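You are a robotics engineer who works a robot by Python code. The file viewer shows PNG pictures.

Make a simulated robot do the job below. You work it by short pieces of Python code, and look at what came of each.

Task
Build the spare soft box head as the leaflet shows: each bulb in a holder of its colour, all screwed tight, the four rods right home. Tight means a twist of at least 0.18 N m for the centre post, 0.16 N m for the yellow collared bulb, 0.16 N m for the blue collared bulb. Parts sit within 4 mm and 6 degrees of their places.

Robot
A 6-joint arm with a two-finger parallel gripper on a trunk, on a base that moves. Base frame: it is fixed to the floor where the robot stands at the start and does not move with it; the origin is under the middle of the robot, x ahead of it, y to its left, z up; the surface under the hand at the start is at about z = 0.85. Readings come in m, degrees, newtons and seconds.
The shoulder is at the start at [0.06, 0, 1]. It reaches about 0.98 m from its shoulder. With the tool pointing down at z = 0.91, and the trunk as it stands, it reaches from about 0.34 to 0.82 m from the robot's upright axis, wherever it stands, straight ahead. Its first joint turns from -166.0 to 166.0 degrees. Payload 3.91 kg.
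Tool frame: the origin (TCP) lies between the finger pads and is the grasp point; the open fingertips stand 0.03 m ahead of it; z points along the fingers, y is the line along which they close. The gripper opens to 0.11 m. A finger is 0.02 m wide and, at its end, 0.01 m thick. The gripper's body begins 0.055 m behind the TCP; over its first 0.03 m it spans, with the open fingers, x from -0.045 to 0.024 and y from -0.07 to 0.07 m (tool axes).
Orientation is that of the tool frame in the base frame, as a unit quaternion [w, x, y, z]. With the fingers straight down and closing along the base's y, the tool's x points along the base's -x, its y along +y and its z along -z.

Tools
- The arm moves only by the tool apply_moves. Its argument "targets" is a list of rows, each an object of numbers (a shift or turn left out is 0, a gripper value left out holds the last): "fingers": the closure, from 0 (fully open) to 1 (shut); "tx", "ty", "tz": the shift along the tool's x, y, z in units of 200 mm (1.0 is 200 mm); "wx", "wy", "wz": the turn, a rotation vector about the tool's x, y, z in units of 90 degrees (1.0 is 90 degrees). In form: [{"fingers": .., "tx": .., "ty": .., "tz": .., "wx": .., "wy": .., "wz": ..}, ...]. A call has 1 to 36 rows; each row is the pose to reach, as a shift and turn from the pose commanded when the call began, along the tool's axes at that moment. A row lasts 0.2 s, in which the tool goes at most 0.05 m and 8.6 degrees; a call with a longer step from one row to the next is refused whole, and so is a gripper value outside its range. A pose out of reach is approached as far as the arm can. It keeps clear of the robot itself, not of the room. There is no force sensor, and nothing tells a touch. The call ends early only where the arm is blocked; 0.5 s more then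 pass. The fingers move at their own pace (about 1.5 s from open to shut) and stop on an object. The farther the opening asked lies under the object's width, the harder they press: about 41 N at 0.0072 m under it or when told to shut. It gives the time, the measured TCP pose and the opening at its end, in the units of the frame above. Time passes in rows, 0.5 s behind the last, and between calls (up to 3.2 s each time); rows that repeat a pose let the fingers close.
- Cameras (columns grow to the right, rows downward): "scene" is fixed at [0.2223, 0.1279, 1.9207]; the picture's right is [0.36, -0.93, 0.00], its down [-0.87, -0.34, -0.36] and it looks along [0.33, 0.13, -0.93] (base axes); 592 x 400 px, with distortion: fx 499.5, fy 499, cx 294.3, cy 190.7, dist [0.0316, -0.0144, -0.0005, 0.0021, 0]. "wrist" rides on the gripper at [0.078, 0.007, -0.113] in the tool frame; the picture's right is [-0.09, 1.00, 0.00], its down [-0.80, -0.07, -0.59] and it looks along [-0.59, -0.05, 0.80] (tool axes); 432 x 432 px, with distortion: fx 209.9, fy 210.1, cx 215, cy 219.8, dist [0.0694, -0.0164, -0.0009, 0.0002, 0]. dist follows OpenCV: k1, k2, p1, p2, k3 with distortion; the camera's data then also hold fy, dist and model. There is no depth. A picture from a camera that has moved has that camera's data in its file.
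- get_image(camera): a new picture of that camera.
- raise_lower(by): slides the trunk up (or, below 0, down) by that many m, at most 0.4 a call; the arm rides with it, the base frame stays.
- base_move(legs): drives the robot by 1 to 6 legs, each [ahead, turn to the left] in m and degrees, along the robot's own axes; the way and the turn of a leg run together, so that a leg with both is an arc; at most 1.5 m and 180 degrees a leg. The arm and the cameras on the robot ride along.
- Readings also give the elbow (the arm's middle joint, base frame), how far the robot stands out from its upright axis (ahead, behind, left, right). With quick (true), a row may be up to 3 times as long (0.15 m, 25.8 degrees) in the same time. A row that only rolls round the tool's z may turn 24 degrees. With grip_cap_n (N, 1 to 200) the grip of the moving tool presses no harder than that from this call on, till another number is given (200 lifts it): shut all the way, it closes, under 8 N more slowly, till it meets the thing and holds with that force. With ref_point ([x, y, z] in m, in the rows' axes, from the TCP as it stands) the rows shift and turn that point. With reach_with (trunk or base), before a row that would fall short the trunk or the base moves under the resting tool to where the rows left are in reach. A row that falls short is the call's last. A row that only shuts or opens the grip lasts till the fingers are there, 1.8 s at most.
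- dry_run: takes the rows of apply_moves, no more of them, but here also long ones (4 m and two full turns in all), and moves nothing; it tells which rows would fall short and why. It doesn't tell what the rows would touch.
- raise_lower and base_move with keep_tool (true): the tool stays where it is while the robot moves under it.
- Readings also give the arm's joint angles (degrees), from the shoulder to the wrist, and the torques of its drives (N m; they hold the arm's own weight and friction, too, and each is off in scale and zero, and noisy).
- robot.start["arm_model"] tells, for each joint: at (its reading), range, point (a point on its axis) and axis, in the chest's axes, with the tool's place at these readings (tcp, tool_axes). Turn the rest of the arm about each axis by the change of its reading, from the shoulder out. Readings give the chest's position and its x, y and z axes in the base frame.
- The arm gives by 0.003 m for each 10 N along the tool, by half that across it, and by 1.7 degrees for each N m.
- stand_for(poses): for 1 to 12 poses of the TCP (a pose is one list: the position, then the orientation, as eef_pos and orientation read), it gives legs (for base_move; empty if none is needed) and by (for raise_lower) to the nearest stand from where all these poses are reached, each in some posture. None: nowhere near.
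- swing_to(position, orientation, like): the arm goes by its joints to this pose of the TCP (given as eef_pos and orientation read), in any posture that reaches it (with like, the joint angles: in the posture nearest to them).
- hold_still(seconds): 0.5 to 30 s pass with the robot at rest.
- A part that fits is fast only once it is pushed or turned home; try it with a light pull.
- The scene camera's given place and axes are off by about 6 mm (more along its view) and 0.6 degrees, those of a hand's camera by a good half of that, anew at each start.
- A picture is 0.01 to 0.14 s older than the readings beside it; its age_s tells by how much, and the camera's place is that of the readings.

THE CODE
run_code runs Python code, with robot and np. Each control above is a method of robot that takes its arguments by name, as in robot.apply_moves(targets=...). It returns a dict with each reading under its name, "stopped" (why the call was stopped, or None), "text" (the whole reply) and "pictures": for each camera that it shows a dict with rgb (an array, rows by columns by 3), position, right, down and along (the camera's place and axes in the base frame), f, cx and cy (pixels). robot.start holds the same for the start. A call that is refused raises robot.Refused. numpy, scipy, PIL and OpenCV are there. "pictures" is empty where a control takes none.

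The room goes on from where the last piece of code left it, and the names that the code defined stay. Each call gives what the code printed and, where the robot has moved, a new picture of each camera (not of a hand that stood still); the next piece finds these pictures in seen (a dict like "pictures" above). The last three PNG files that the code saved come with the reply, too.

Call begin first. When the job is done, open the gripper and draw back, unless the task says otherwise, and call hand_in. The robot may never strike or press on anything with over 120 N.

Request:
begin()

```text
The code runs in /workdir/runs/start0.
clock: 0.0
eef_pos: [0.402, 0.1505, 1.1404]
orientation: [0.0, 0.0, 1.0, 0.0]
grip_width: 0.1097
joint angles: [-23.8, -4.5, 0.0, 108.9, 0.0, 75.6, 23.8]
joint torques: [0.83, -9.28, -0.7, -7.24, -0.07, -0.23, -0.08]
elbow: [0.0651, 0.0033, 1.4007]
trunk travel left (down, up): [-0.425, 0.185]
robot x, y, heading: [0.0045, 0.0037, -0.0]
stands out: [0.453, 0.26, 0.263, 0.263]
chest position: [-0.0009, 0.0007, 1.0008]
chest axes: [[1.0, 0.0, 0.0], [0.0, 1.0, 0.0], [0.0, 0.0, 1.0]]
at 0 s; pictures: scene, wrist
```

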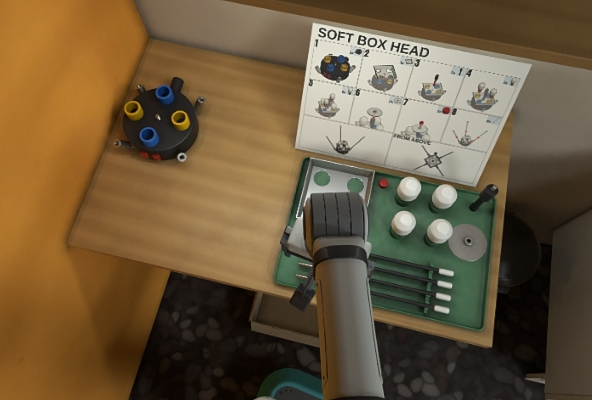

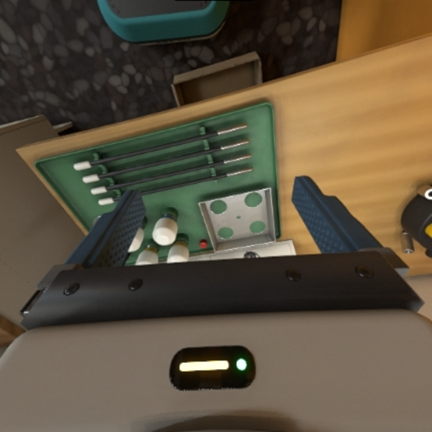

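```python
import cv2, json
from PIL import Image
for k,v in robot.start.items():
    if k!='pictures': print(k, v)
for k,v in robot.start['pictures'].items():
    print(k, {a:b for a,b in v.items() if a!='rgb'})
im=robot.start['pictures']['scene']['rgb']
Image.fromarray(im[10:200,285:545]).resize((1300,950),Image.LANCZOS).save('a.png')
Image.fromarray(im).resize((1480,1000),Image.LANCZOS).save('b.png')
```

```text
stopped None
text clock: 0.0
eef_pos: [0.402, 0.1505, 1.1404]
orientation: [0.0, 0.0, 1.0, 0.0]
grip_width: 0.1097
joint angles: [-23.8, -4.5, 0.0, 108.9, 0.0, 75.6, 23.8]
joint torques: [0.83, -9.28, -0.7, -7.24, -0.07, -0.23, -0.08]
elbow: [0.0651, 0.0033, 1.4007]
trunk travel left (down, up): [-0.425, 0.185]
robot x, y, heading: [0.0045, 0.0037, -0.0]
stands out: [0.453, 0.26, 0.263, 0.263]
chest position: [-0.0009, 0.0007, 1.0008]
chest axes: [[1.0, 0.0, 0.0], [0.0, 1.0, 0.0], [0.0, 0.0, 1.0]]
clock 0.0
eef_pos [0.402, 0.1505, 1.1404]
orientation [0.0, 0.0, 1.0, 0.0]
grip_width 0.1097
joint angles [-23.8, -4.5, 0.0, 108.9, 0.0, 75.6, 23.8]
joint torques [0.83, -9.28, -0.7, -7.24, -0.07, -0.23, -0.08]
elbow [0.0651, 0.0033, 1.4007]
trunk travel left (down, up) [-0.425, 0.185]
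robot x, y, heading [0.0045, 0.0037, -0.0]
stands out [0.453, 0.26, 0.263, 0.263]
chest position [-0.0009, 0.0007, 1.0008]
chest axes [[1.0, 0.0, 0.0], [0.0, 1.0, 0.0], [0.0, 0.0, 1.0]]
arm_model {'at': [-23.84, -4.55, 0.0, 108.93, 0.0, 75.61, 23.84], 'range': [[-164.0, 164.0], [-84.0, 118.0], [0.0, 0.0], [2.0, 147.0], [-164.0, 164.0], [-115.0, 115.0], [-172.0, 172.0]], 'point': [[0.06, 0.0, -0.1598], [0.06, 0.0, 0.0002], [0.0513, -0.0039, 0.1198], [0.0654, 0.0024, 0.4019], [0.1789, 0.0525, 0.4091], [0.4018, 0.151, 0.3466], [0.4018, 0.151, 0.2766]], 'axis': [[0.0, 0.0, -1.0], [-0.4042, 0.9147, 0.0], [0.0, 0.0, 0.0], [-0.4042, 0.9147, 0.0], [0.886, 0.3915, -0.2484], [-0.4042, 0.9147, 0.0], [0.0001, 0.0, -1.0]], 'slides': [False, False, False, False, False, False, False], 'tcp': [0.4018, 0.151, 0.1416], 'tool_axes': [[-1.0, 0.0, -0.0001], [0.0, 1.0, 0.0], [0.0001, 0.0, -1.0]]}
scene {'position': array([0.2223, 0.1279, 1.9207]), 'right': array([ 0.3629, -0.9318,  0.    ]), 'down': array([-0.8707, -0.3391, -0.3563]), 'along': array([ 0.332 ,  0.1293, -0.9344]), 'f': 499.5, 'cx': 294.3, 'cy': 190.7, 'fy': 499.0, 'dist': array([ 0.0316, -0.0144, -0.0005,  0.0021,  0.    ]), 'model': 'radial', 'age_s': 0.046}
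wrist {'position': array([0.3221, 0.1589, 1.2549]), 'right': array([8.710e-02, 9.962e-01, 4.000e-04]), 'down': array([ 0.8008, -0.0703,  0.5948]), 'along': array([ 0.5926, -0.0515, -0.8038]), 'f': 209.9, 'cx': 215.0, 'cy': 219.8, 'fy': 210.1, 'dist': array([ 0.0694, -0.0164, -0.0009,  0.0002,  0.    ]), 'model': 'radial', 'age_s': 0.016}
at 0 s; pictures: a.png, b.png
```

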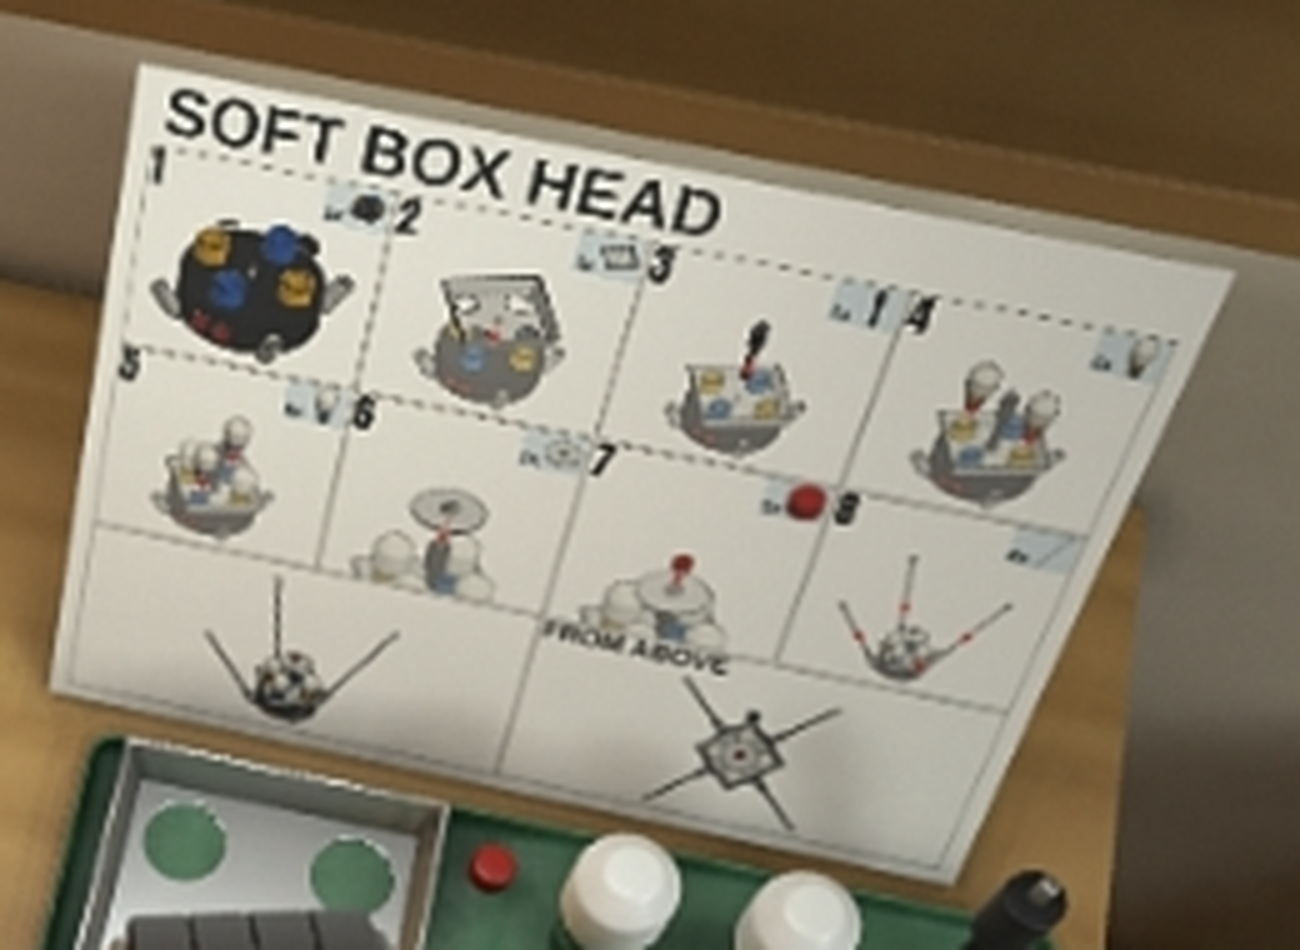

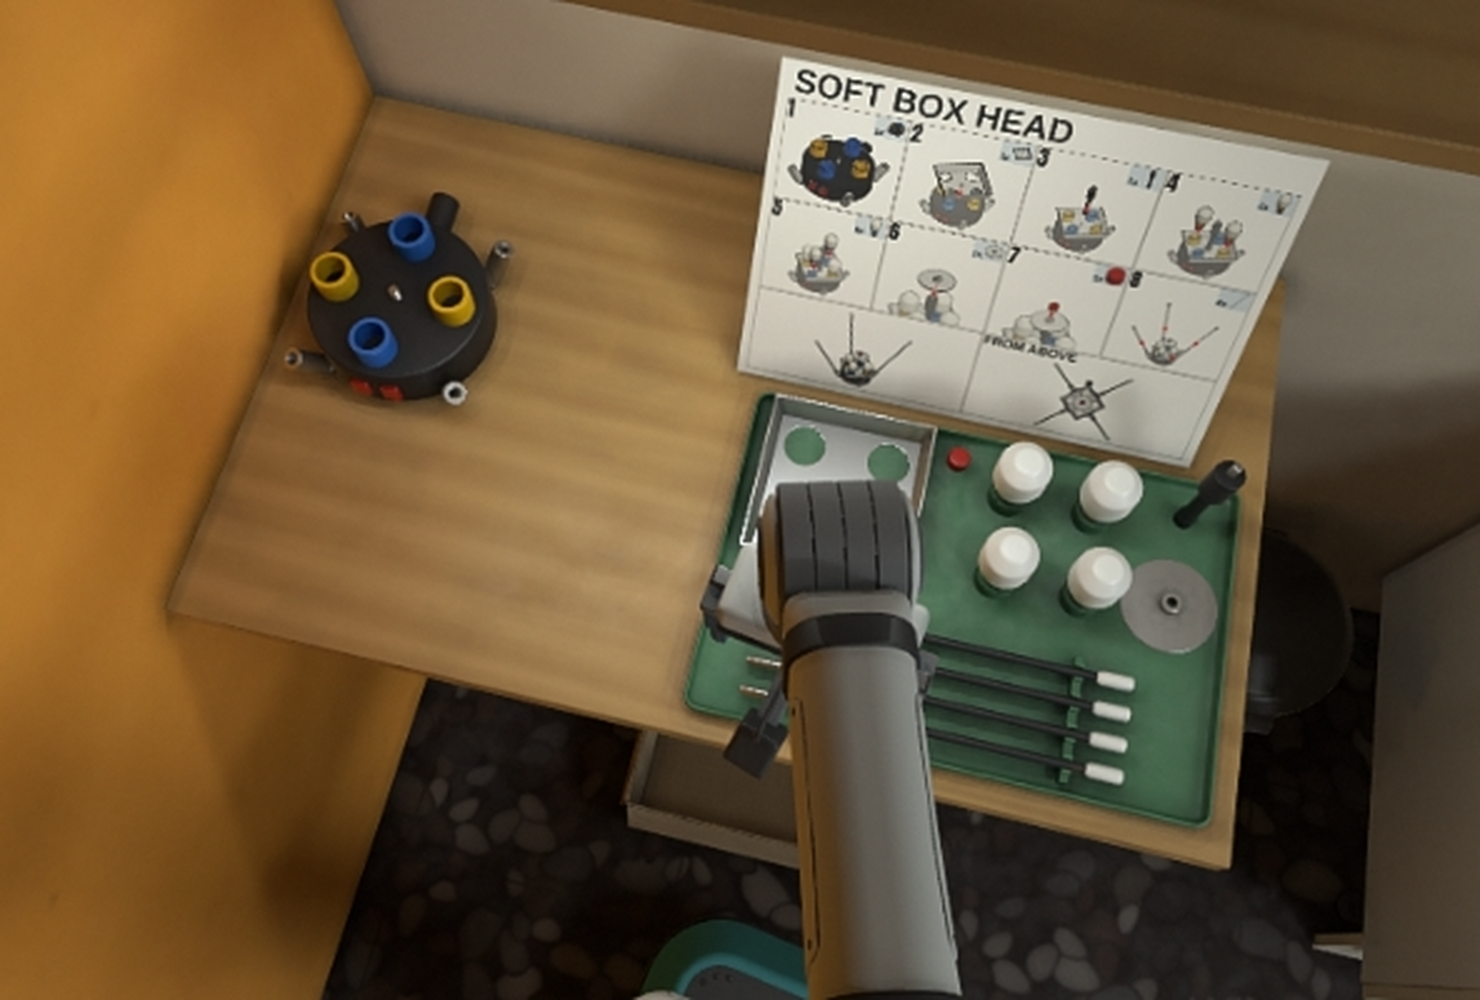

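```python
from scipy.spatial.transform import Rotation as Rot
np.set_printoptions(precision=4, suppress=True, linewidth=160)
def camK(c): return np.array([[c['f'],0,c['cx']],[0,c['fy'],c['cy']],[0,0,1.]])
def camR(c): return np.array([c['right'],c['down'],c['along']]).T
def ray(c,u,v):
    p=cv2.undistortPointsIter(np.array([[[u,v]]],float),camK(c),np.array(c['dist']),None,None,(3,50,1e-9))[0,0]
    d=camR(c)@np.array([p[0],p[1],1.]); return np.array(c['position']), d/np.linalg.norm(d)
def onz(c,u,v,z):
    o,d=ray(c,u,v); return o+d*(z-o[2])/d[2]
def proj(c,P):
    P=np.atleast_2d(P); q=(P-c['position'])@camR(c)
    r,_=cv2.projectPoints(q.astype(float),np.zeros(3),np.zeros(3),camK(c),np.array(c['dist']))
    return r[:,0,:]
def tri(obs):
    A=np.zeros((3,3));b=np.zeros(3);rs=[]
    for c,u,v in obs:
        o,d=ray(c,u,v);M=np.eye(3)-np.outer(d,d);A+=M;b+=M@o;rs.append((o,M))
    P=np.linalg.solve(A,b)
    return P,[round(float(np.linalg.norm(M@(P-o)))*1000,1) for o,M in rs]
S0=robot.start['pictures']['scene']; W0=robot.start['pictures']['wrist']
for n,(u,v) in dict(tFL=(170,608),tBL=(375,97),tFR=(1229,867),tBR=(1285,283),head=(402,310),leafL=(738,370),leafR=(1190,465),trayFL=(685,705),trayFR=(1210,826),trayBL=(762,395),trayBR=(1238,495),red=(958,460),post=(1184,520),disc=(1170,605)).items():
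    print(n, onz(S0,u/2.5-.3,v/2.5-.3,0.85))
Image.fromarray(W0['rgb']).resize((1296,1296),Image.LANCZOS).save('a.png')
```

```text
tFL [0.3072 0.6958 0.85  ]
tBL [0.8594 0.7775 0.85  ]
tFR [ 0.4314 -0.2203  0.85  ]
tBR [ 0.9828 -0.1447  0.85  ]
head [0.6468 0.64   0.85  ]
leafL [0.705  0.3144 0.85  ]
leafR [ 0.7647 -0.1064  0.85  ]
trayFL [0.3919 0.2414 0.85  ]
trayFR [ 0.4574 -0.1985  0.85  ]
trayBL [0.6889 0.2839 0.85  ]
trayBR [ 0.7517 -0.1536  0.85  ]
red [0.6928 0.0923 0.85  ]
post [ 0.7107 -0.1143  0.85  ]
disc [ 0.6289 -0.1222  0.85  ]
at 0 s; pictures: a.png
```

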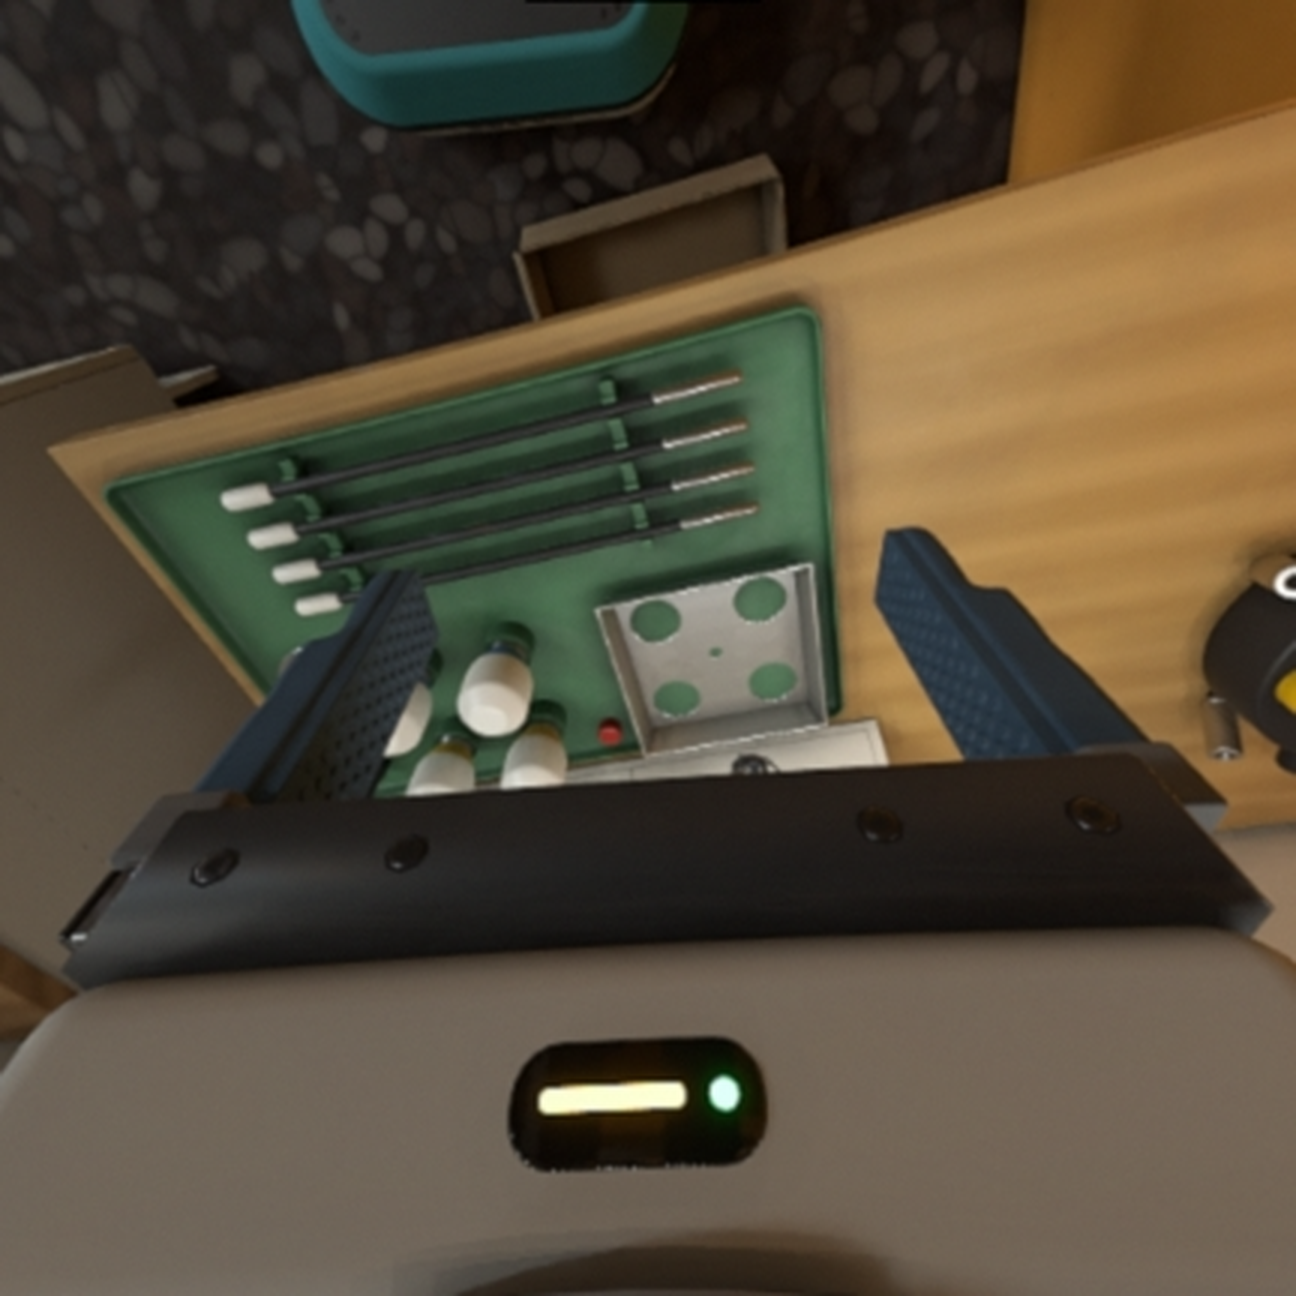

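```python
for z in [1.0,1.05,1.1,1.12,1.15,1.2]:
    a=onz(S0,782/2.5-.3,57/2.5-.3,z); b=onz(S0,1330/2.5-.3,162/2.5-.3,z); print(z,a,b,np.linalg.norm(a-b))
def q2R(q): return Rot.from_quat([q[1],q[2],q[3],q[0]]).as_matrix()
def R2q(R):
    x,y,z,w=Rot.from_matrix(R).as_quat(); return [float(w),float(x),float(y),float(z)]
def Rz(d): return Rot.from_euler('z',d,degrees=True).as_matrix()
def Ry(d): return Rot.from_euler('y',d,degrees=True).as_matrix()
def Rx(d): return Rot.from_euler('x',d,degrees=True).as_matrix()
def Rax(a,d): a=np.array(a,float); return Rot.from_rotvec(a/np.linalg.norm(a)*np.radians(d)).as_matrix()
RD=np.diag([-1.,1,-1])
def down(yaw=0,pitch=0,roll=0):
    # pitch>0: fingers lean forward (away from the camera side)
    return Rz(yaw)@Ry(-pitch)@Rx(roll)@RD
class St: pass
st=St(); st.p=np.array(robot.start['eef_pos']); st.R=q2R(robot.start['orientation']); st.last=robot.start; st.f=0.0
def meas(r=None):
    r=r or st.last
    return np.array(r['eef_pos']), q2R(r['orientation'])
def sync():
    st.p,st.R=meas()
def mkrow(p,R,p0,R0,f=None):
    t=R0.T@(np.array(p)-p0)/0.2; w=Rot.from_matrix(R0.T@R).as_rotvec()/(np.pi/2)
    d=dict(tx=float(t[0]),ty=float(t[1]),tz=float(t[2]),wx=float(w[0]),wy=float(w[1]),wz=float(w[2]))
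    if f is not None: d['fingers']=float(f)
    return d
def interp(p0,R0,p1,R1,v=0.03,w=7.0):
    p0=np.array(p0,float);p1=np.array(p1,float)
    rv=Rot.from_matrix(R0.T@R1).as_rotvec()
    n=max(1,int(np.ceil(max(np.linalg.norm(p1-p0)/v, np.degrees(np.linalg.norm(rv))/w)-1e-9)))
    return [(p0+(p1-p0)*i/n, R0@Rot.from_rotvec(rv*i/n).as_matrix()) for i in range(1,n+1)]
def show(r=None):
    r=r or st.last
    p,R=meas(r)
    print('t',r['clock'],'p',p,'err mm',np.round((p-st.p)*1000,1),'rot',np.round(np.degrees(Rot.from_matrix(R@st.R.T).as_rotvec()),2),'w',r['grip_width'],'q',r['joint angles'],'tq',r['joint torques'],'STOP '+str(r['stopped']) if r['stopped'] else '')
def run(poses,f=None,quiet=False,**kw):
    i=0
    while i<len(poses):
        ch=[poses[i]]; i+=1
        while i<len(poses) and len(ch)<36 and np.degrees(Rot.from_matrix(st.R.T@poses[i][1]).magnitude())<170:
            ch.append(poses[i]); i+=1
        rows=[mkrow(p,R,st.p,st.R,f) for p,R in ch]
        r=robot.apply_moves(targets=rows,**kw); st.last=r
        st.p,st.R=np.array(ch[-1][0]),ch[-1][1]
        if r['stopped']:
            print(r['text']); sync(); raise RuntimeError('stopped: '+str(r['stopped']))
    if not quiet: show()
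    return r
def go(p=None,R=None,v=0.03,w=7.0,f=None,**kw):
    p=st.p if p is None else np.array(p,float); R=st.R if R is None else R
    return run(interp(st.p,st.R,p,R,v,w),f=f,**kw)
def dry(p,R):
    ps=interp(st.p,st.R,p,R,0.05,8.5)
    if len(ps)>36: ps=[ps[int(round(x))] for x in np.linspace(0,len(ps)-1,36)]
    r=robot.dry_run(targets=[mkrow(a,b,st.p,st.R) for a,b in ps]); print(r['text']); return r
def grip(f,cap=None,n=1):
    kw={} if cap is None else dict(grip_cap_n=cap)
    r=robot.apply_moves(targets=[dict(fingers=float(f))]*n,**kw); st.last=r; st.f=f; show(); return r
def fw(w): return float(np.clip(1-w/0.11,0,1))
PIC={}
def pic(cam='wrist',name=None):
    r=robot.get_image(camera=cam); c=r['pictures'][cam]
    if 'eef_pos' in r: st.last=r
    c['tp'],c['tR']=meas()
    if name: PIC[name]=c
    return c
def crop(c,u0,v0,u1,v1,s=4,fn='a.png',rot=False,marks=None,gamma=1.0,grid=0):
    im=c['rgb'][v0:v1,u0:u1]
    if gamma!=1: im=(255*(im/255.)**gamma).astype(np.uint8)
    im=np.array(Image.fromarray(im).resize((int((u1-u0)*s),int((v1-v0)*s)),Image.BICUBIC))
    if marks is not None:
        for u,v in marks:
            cv2.circle(im,(int(round((u-u0+.5)*s*16)),int(round((v-v0+.5)*s*16))),24,(255,0,255),-1,cv2.LINE_AA,4)
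    if grid:
        for u in range((u0//grid+1)*grid,u1,grid):
            x=int((u-u0+.5)*s); cv2.line(im,(x,0),(x,10),(255,255,0),1); cv2.putText(im,str(u),(x-12,22),0,0.4,(255,255,0),1)
        for v in range((v0//grid+1)*grid,v1,grid):
            y=int((v-v0+.5)*s); cv2.line(im,(0,y),(10,y),(255,255,0),1); cv2.putText(im,str(v),(12,y+4),0,0.4,(255,255,0),1)
    if rot: im=im[::-1,::-1].copy()
    if fn: Image.fromarray(im).save(fn)
    return im
r=dry([0.55,0.15,1.12],down(8,35))
print(r.keys())
```

```text
1.0 [0.9425 0.3647 1.    ] [ 1.0071 -0.1158  1.    ] 0.4848259267739957
1.05 [0.9034 0.3518 1.05  ] [ 0.9645 -0.1026  1.05  ] 0.4584967247117606
1.1 [0.8643 0.339  1.1   ] [ 0.9218 -0.0894  1.1   ] 0.43216752264952557
1.12 [0.8487 0.3338 1.12  ] [ 0.9048 -0.0841  1.12  ] 0.4216358418246316
1.15 [0.8252 0.3261 1.15  ] [ 0.8792 -0.0761  1.15  ] 0.40583832058729064
1.2 [0.7861 0.3132 1.2   ] [ 0.8366 -0.0629  1.2   ] 0.37950911852505564
every row is in reach
dict_keys(['stopped', 'text', 'every row is in reach', 'pictures'])
at 0 s; pictures: scene, wrist
```

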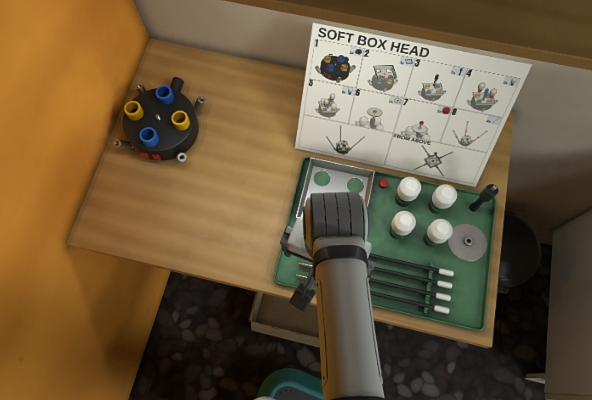

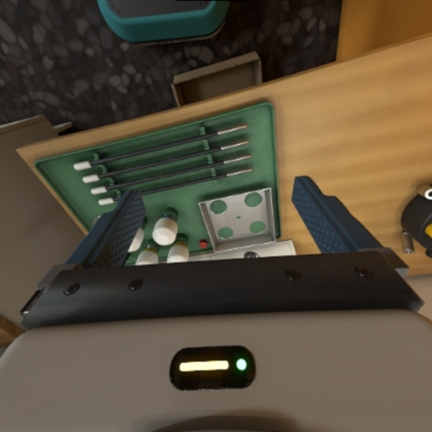

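```python
go([0.55,0.12,1.13],down(8,55))
c=pic('wrist','l0'); crop(c,0,0,432,290,3,'a.png',rot=True)
print(c['position'],c['along'])
```

```text
t 2.3 p [0.5495 0.1204 1.1307] err mm [-0.5  0.4  0.7] rot [-0.09  0.07  0.1 ] w 0.1097 q [-16.5, -5.6, 0.0, 125.9, -53.8, 8.5, 58.3] tq [0.77, -8.64, -0.58, -7.37, -0.25, -0.64, -0.02] 
[0.4113 0.1096 1.1294] [0.9956 0.0906 0.0237]
at 2 s; pictures: scene, wrist, a.png
```

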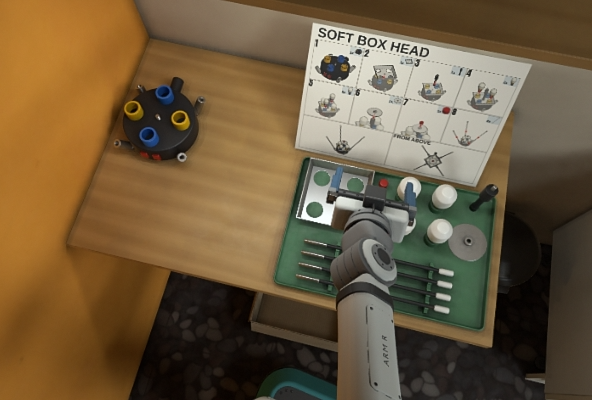

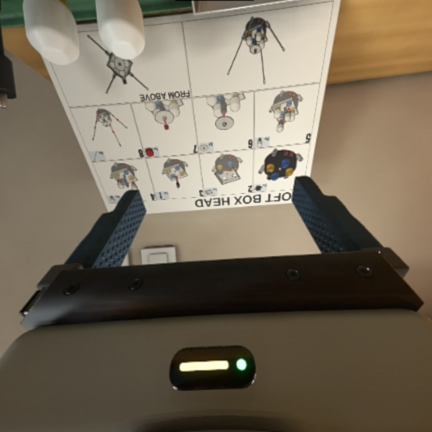

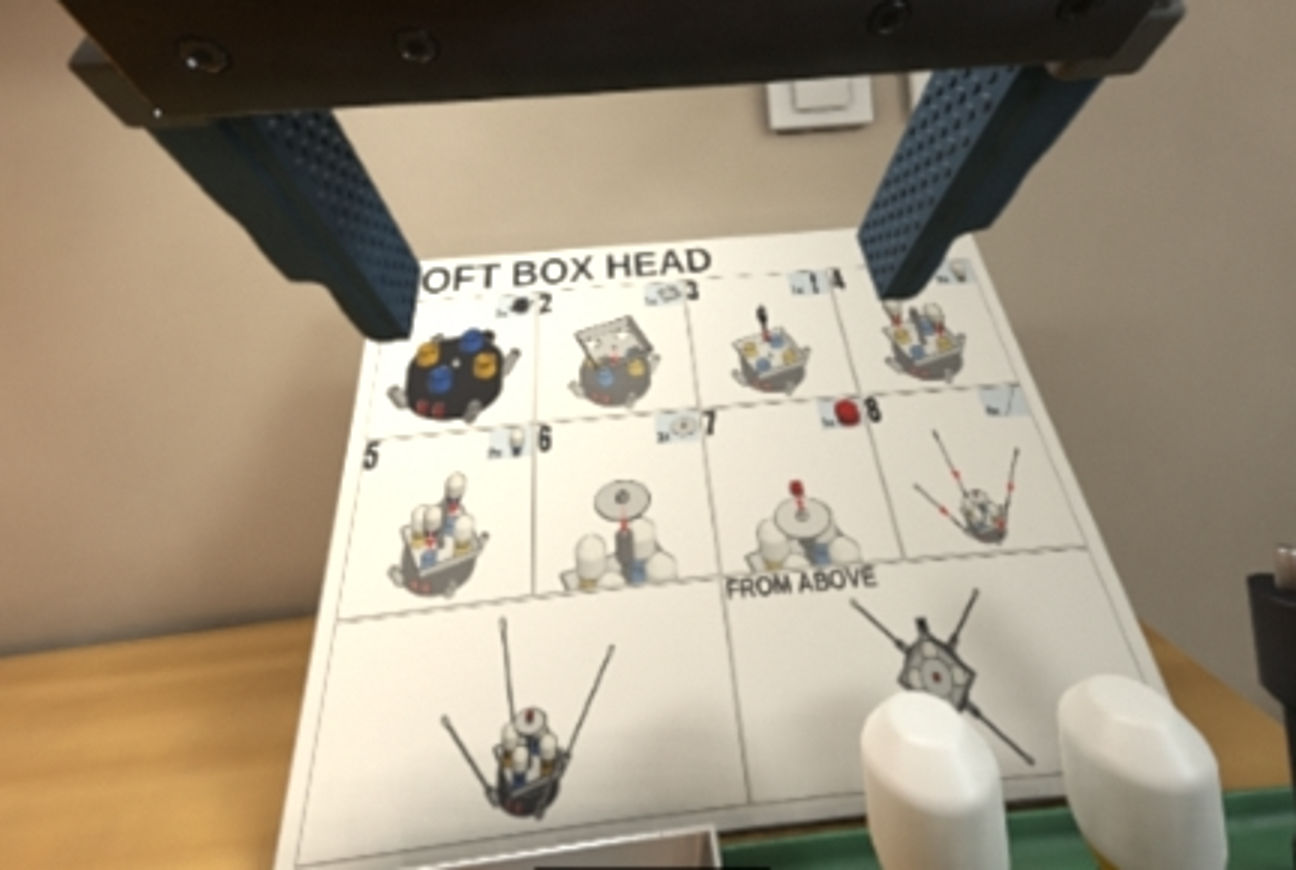

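```python
dry([0.56,0.12,1.2],down(8,85))
go([0.56,0.12,1.2],down(8,85))
c=pic('wrist','up'); crop(c,0,0,432,290,3,'a.png',rot=True)
print(c['position'],c['along'])
```

```text
every row is in reach
t 3.9 p [0.5592 0.1206 1.2016] err mm [-0.8  0.6  1.6] rot [-0.16  0.27 -0.04] w 0.1097 q [-17.4, -7.2, 0.0, 132.4, -161.8, 31.2, 165.0] tq [0.33, -7.94, -0.64, -7.11, -0.17, 0.95, 0.05] 
[0.4392 0.1121 1.1322] [0.8527 0.0697 0.5176]
at 4 s; pictures: scene, wrist, a.png
```

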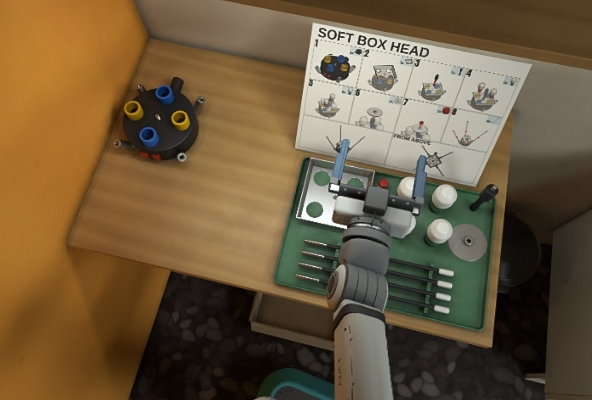

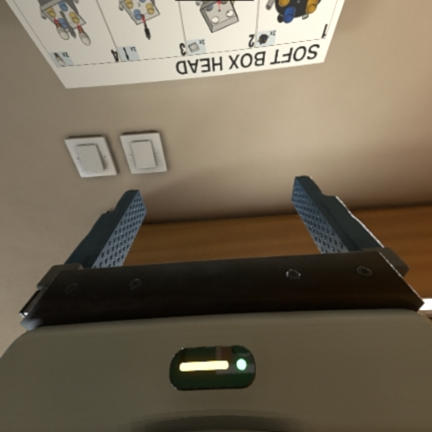

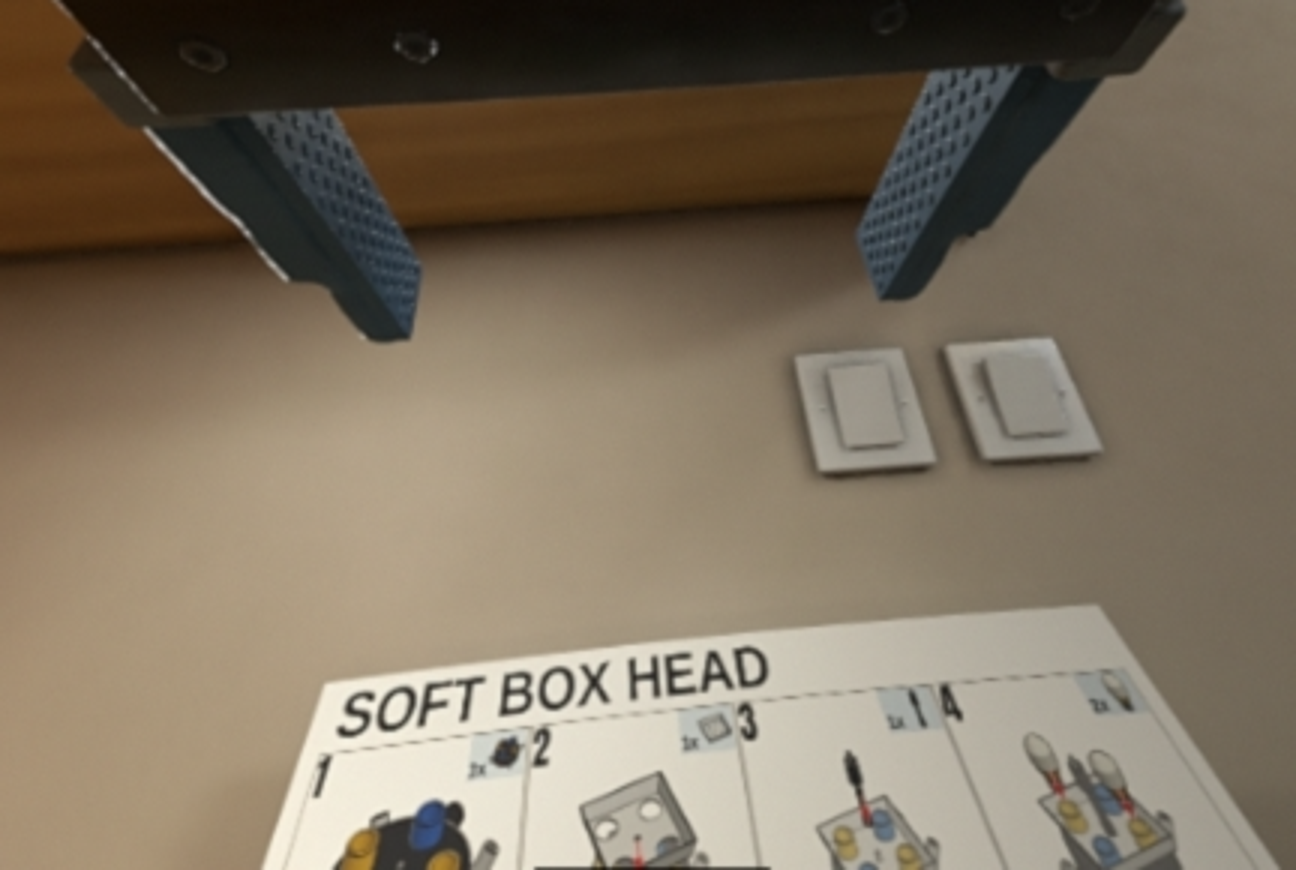

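```python
for u,v in [(590,0),(1000,85),(1480,175)]: print(onz(S0,u/2.5,v/2.5,1.44))
go([0.55,0.12,1.13],down(8,55))
go([0.55,0.12,1.13],down(8,30))
LO=np.array([0.705,0.314,0.85]); LU=np.array([0.7647,-0.1064,0.85])-LO; LU/=np.linalg.norm(LU)
LV=np.array([0.852,0.335,1.115])-LO; LV-=LU*(LV@LU); LH=np.linalg.norm(LV); LV/=LH; LN=np.cross(LU,LV); print(LU,LV,LN,LH)
def rect(c,a0,a1,b0,b1,ppm=4000,fn='a.png',O=LO,U=LU,V=LV,gamma=1.0):
    aa,bb=np.meshgrid(np.arange(a0,a1,1/ppm),np.arange(b1,b0,-1/ppm))
    P=O+aa.reshape(-1,1)*U+bb.reshape(-1,1)*V
    q=(P-c['position'])@camR(c); x=q[:,0]/q[:,2]; y=q[:,1]/q[:,2]; r2=x*x+y*y; k1,k2,p1,p2,k3=c['dist']
    d=1+k1*r2+k2*r2*r2; xd=x*d+2*p1*x*y+p2*(r2+2*x*x); yd=y*d+p1*(r2+2*y*y)+2*p2*x*y
    mu=(xd*c['f']+c['cx']).reshape(aa.shape).astype(np.float32); mv=(yd*c['fy']+c['cy']).reshape(aa.shape).astype(np.float32)
    im=cv2.remap(np.ascontiguousarray(c['rgb']),mu,mv,cv2.INTER_CUBIC)
    if gamma!=1: im=(255*(im/255.)**gamma).astype(np.uint8)
    if fn: Image.fromarray(im).save(fn)
    return im
# tool at 55 mm from the leaflet plane
P=LO+LU*0.11+LV*0.27+LN*0.07; print(P)
dry(P,down(8,35))
```

```text
[0.5959 0.3486 1.44  ]
[0.6195 0.1509 1.44  ]
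[ 0.6484 -0.0629  1.44  ]
t 5.8 p [0.5494 0.1195 1.1313] err mm [-0.6 -0.5  1.3] rot [-0.02 -0.03 -0.26] w 0.1097 q [-16.7, -5.6, 0.0, 125.6, -53.3, 8.9, 58.0] tq [0.47, -9.69, -0.65, -7.33, -0.19, -0.77, -0.05] 
t 7.1 p [0.5498 0.1209 1.1308] err mm [-0.2  0.9  0.8] rot [ 0.25  0.05 -0.1 ] w 0.1097 q [-15.3, 0.5, 0.0, 109.5, -5.4, 40.3, 10.7] tq [0.62, -11.96, -0.38, -7.79, -0.1, -0.73, -0.03] 
[ 0.1406 -0.9901  0.    ] [0.484  0.0687 0.8724] [-0.8637 -0.1227  0.4888] 0.3037679784193844
[0.7907 0.2151 1.1198]
every row is in reach
at 7 s; pictures: scene, wrist
```

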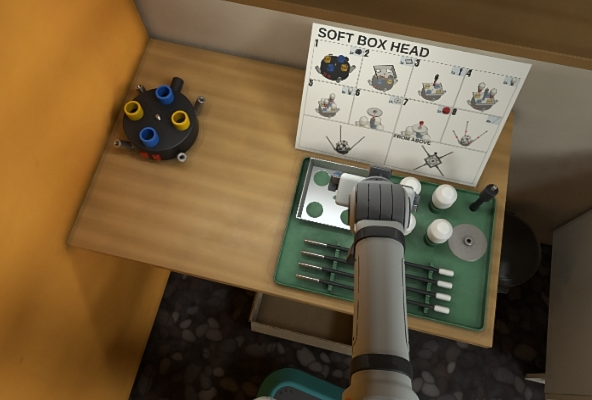

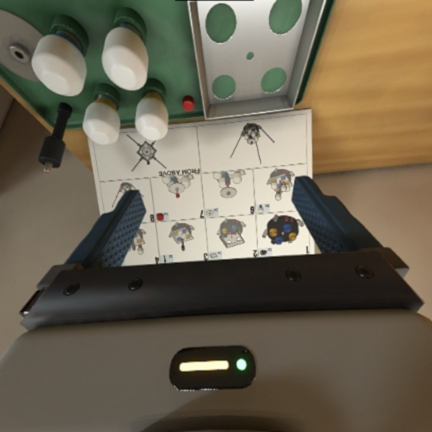

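```python
go(LO+LU*0.11+LV*0.255+LN*0.065,down(8,38))
c=pic('wrist','lL'); rect(c,0,0.23,0.08,0.31,5000,'a.png')
go(LO+LU*0.30+LV*0.255+LN*0.065,down(8,38))
c=pic('wrist','lR'); rect(c,0.2,0.43,0.08,0.31,5000,'b.png')
```

```text
t 9.4 p [0.7888 0.2136 1.1056] err mm [ 1.1 -1.   1.4] rot [0.02 0.08 0.02] w 0.1097 q [-18.0, 35.7, 0.0, 65.6, -9.2, 41.5, 14.8] tq [0.97, -24.4, -0.8, -7.96, -0.13, -0.8, -0.07] 
t 11.2 p [0.8152 0.0275 1.1049] err mm [0.7 1.  0.7] rot [-0.01  0.08  0.13] w 0.1097 q [-0.8, 34.8, 0.0, 67.3, 7.1, 40.3, -11.2] tq [0.89, -24.97, -0.57, -8.63, -0.08, -0.79, -0.04]
at 11 s; pictures: scene, wrist, a.png, b.png
```

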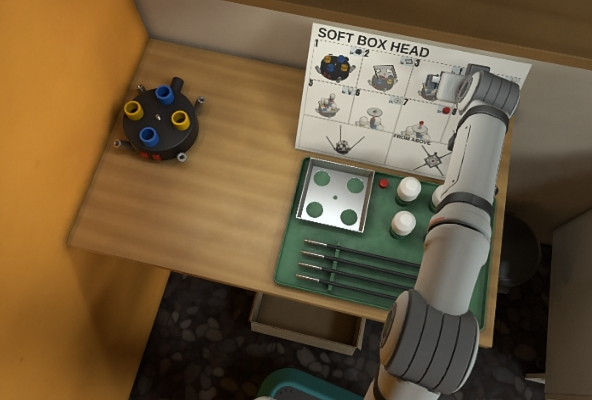

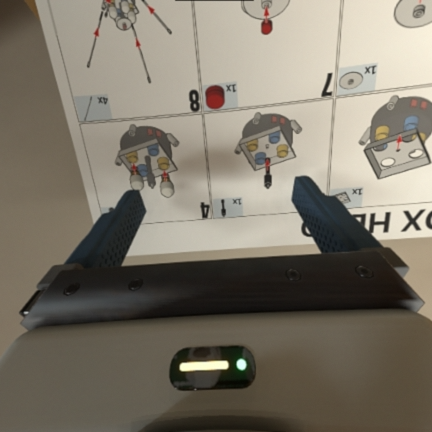

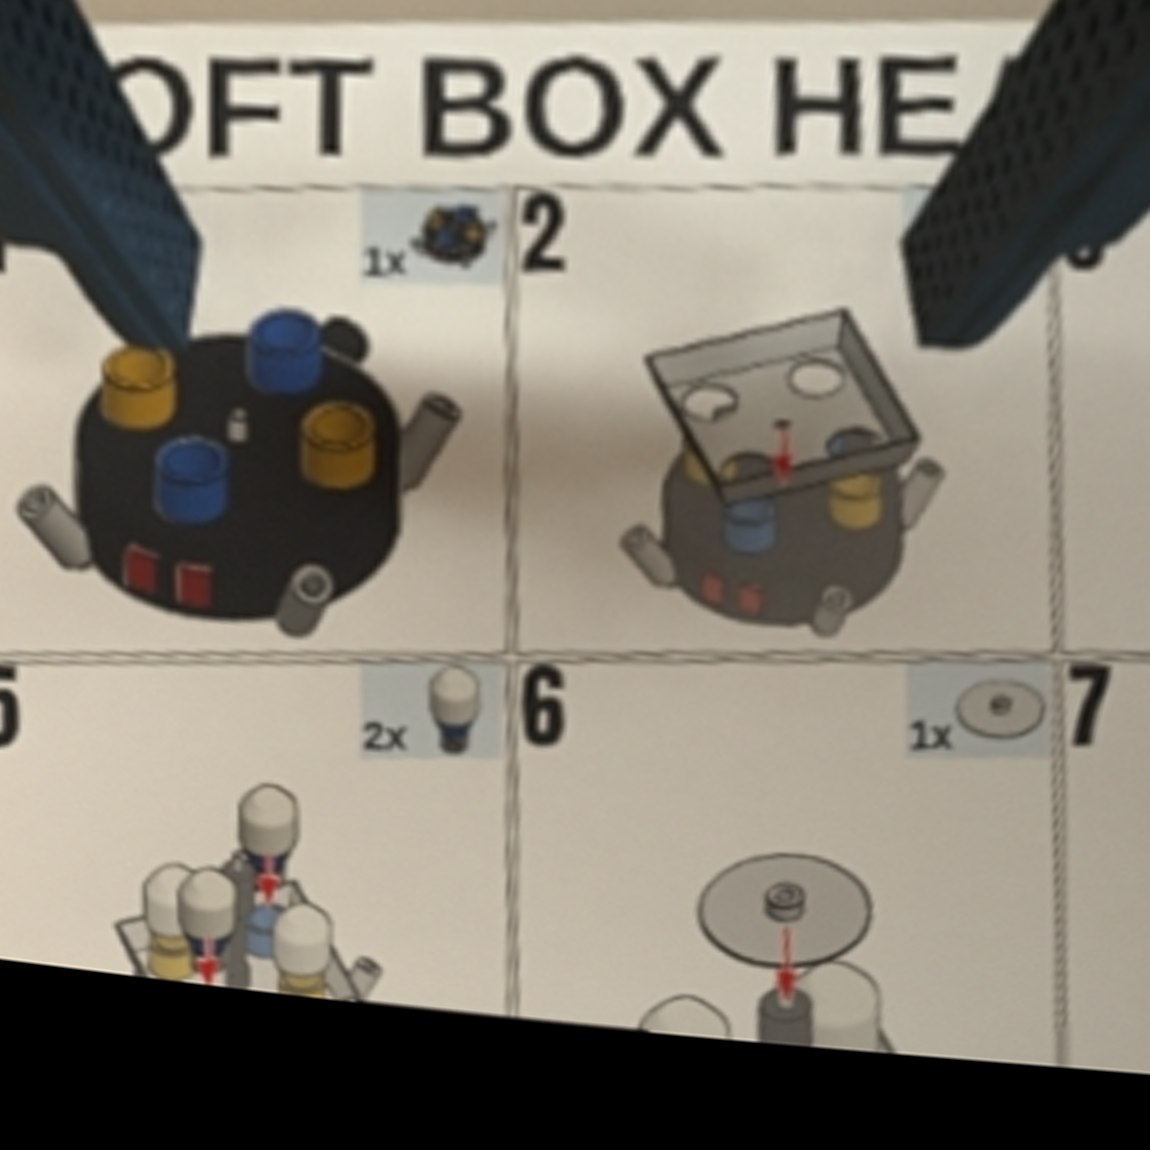

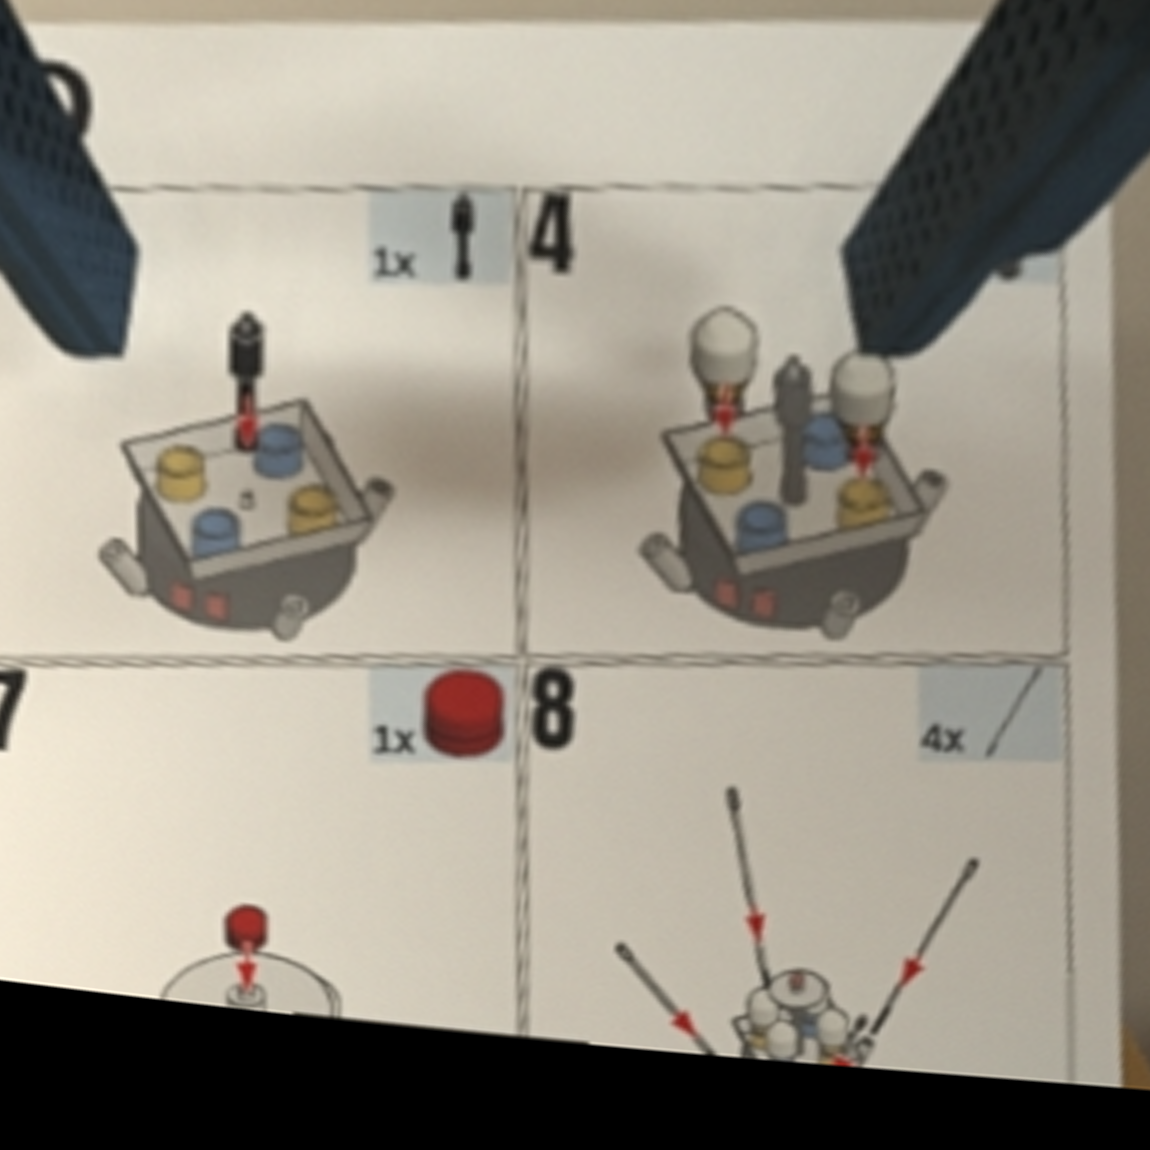

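```python
go(LO+LU*0.31+LV*0.19+LN*0.07,down(8,20))
c=pic('wrist','lR2'); rect(c,0.2,0.43,0.0,0.19,5500,'a.png')
go(LO+LU*0.11+LV*0.18+LN*0.07,down(8,20))
c=pic('wrist','lL2'); rect(c,0,0.23,0.0,0.19,5500,'b.png')
```

```text
t 12.3 p [0.7793 0.0116 1.052 ] err mm [-0.8  0.   2. ] rot [-0.14 -0.11  0.13] w 0.1097 q [-0.1, 38.8, 0.0, 63.7, 3.1, 57.8, -9.3] tq [0.32, -25.58, -0.68, -8.1, -0.11, -0.47, 0.0] 
t 14.1 p [0.7483 0.2086 1.0421] err mm [ 1.2 -0.3  0.9] rot [-0.16  0.14  0.12] w 0.1097 q [-17.9, 39.2, 0.0, 64.5, -4.2, 56.7, 11.5] tq [0.44, -26.24, -0.54, -7.37, -0.04, -0.6, -0.08]
at 14 s; pictures: scene, wrist, a.png, b.png
```

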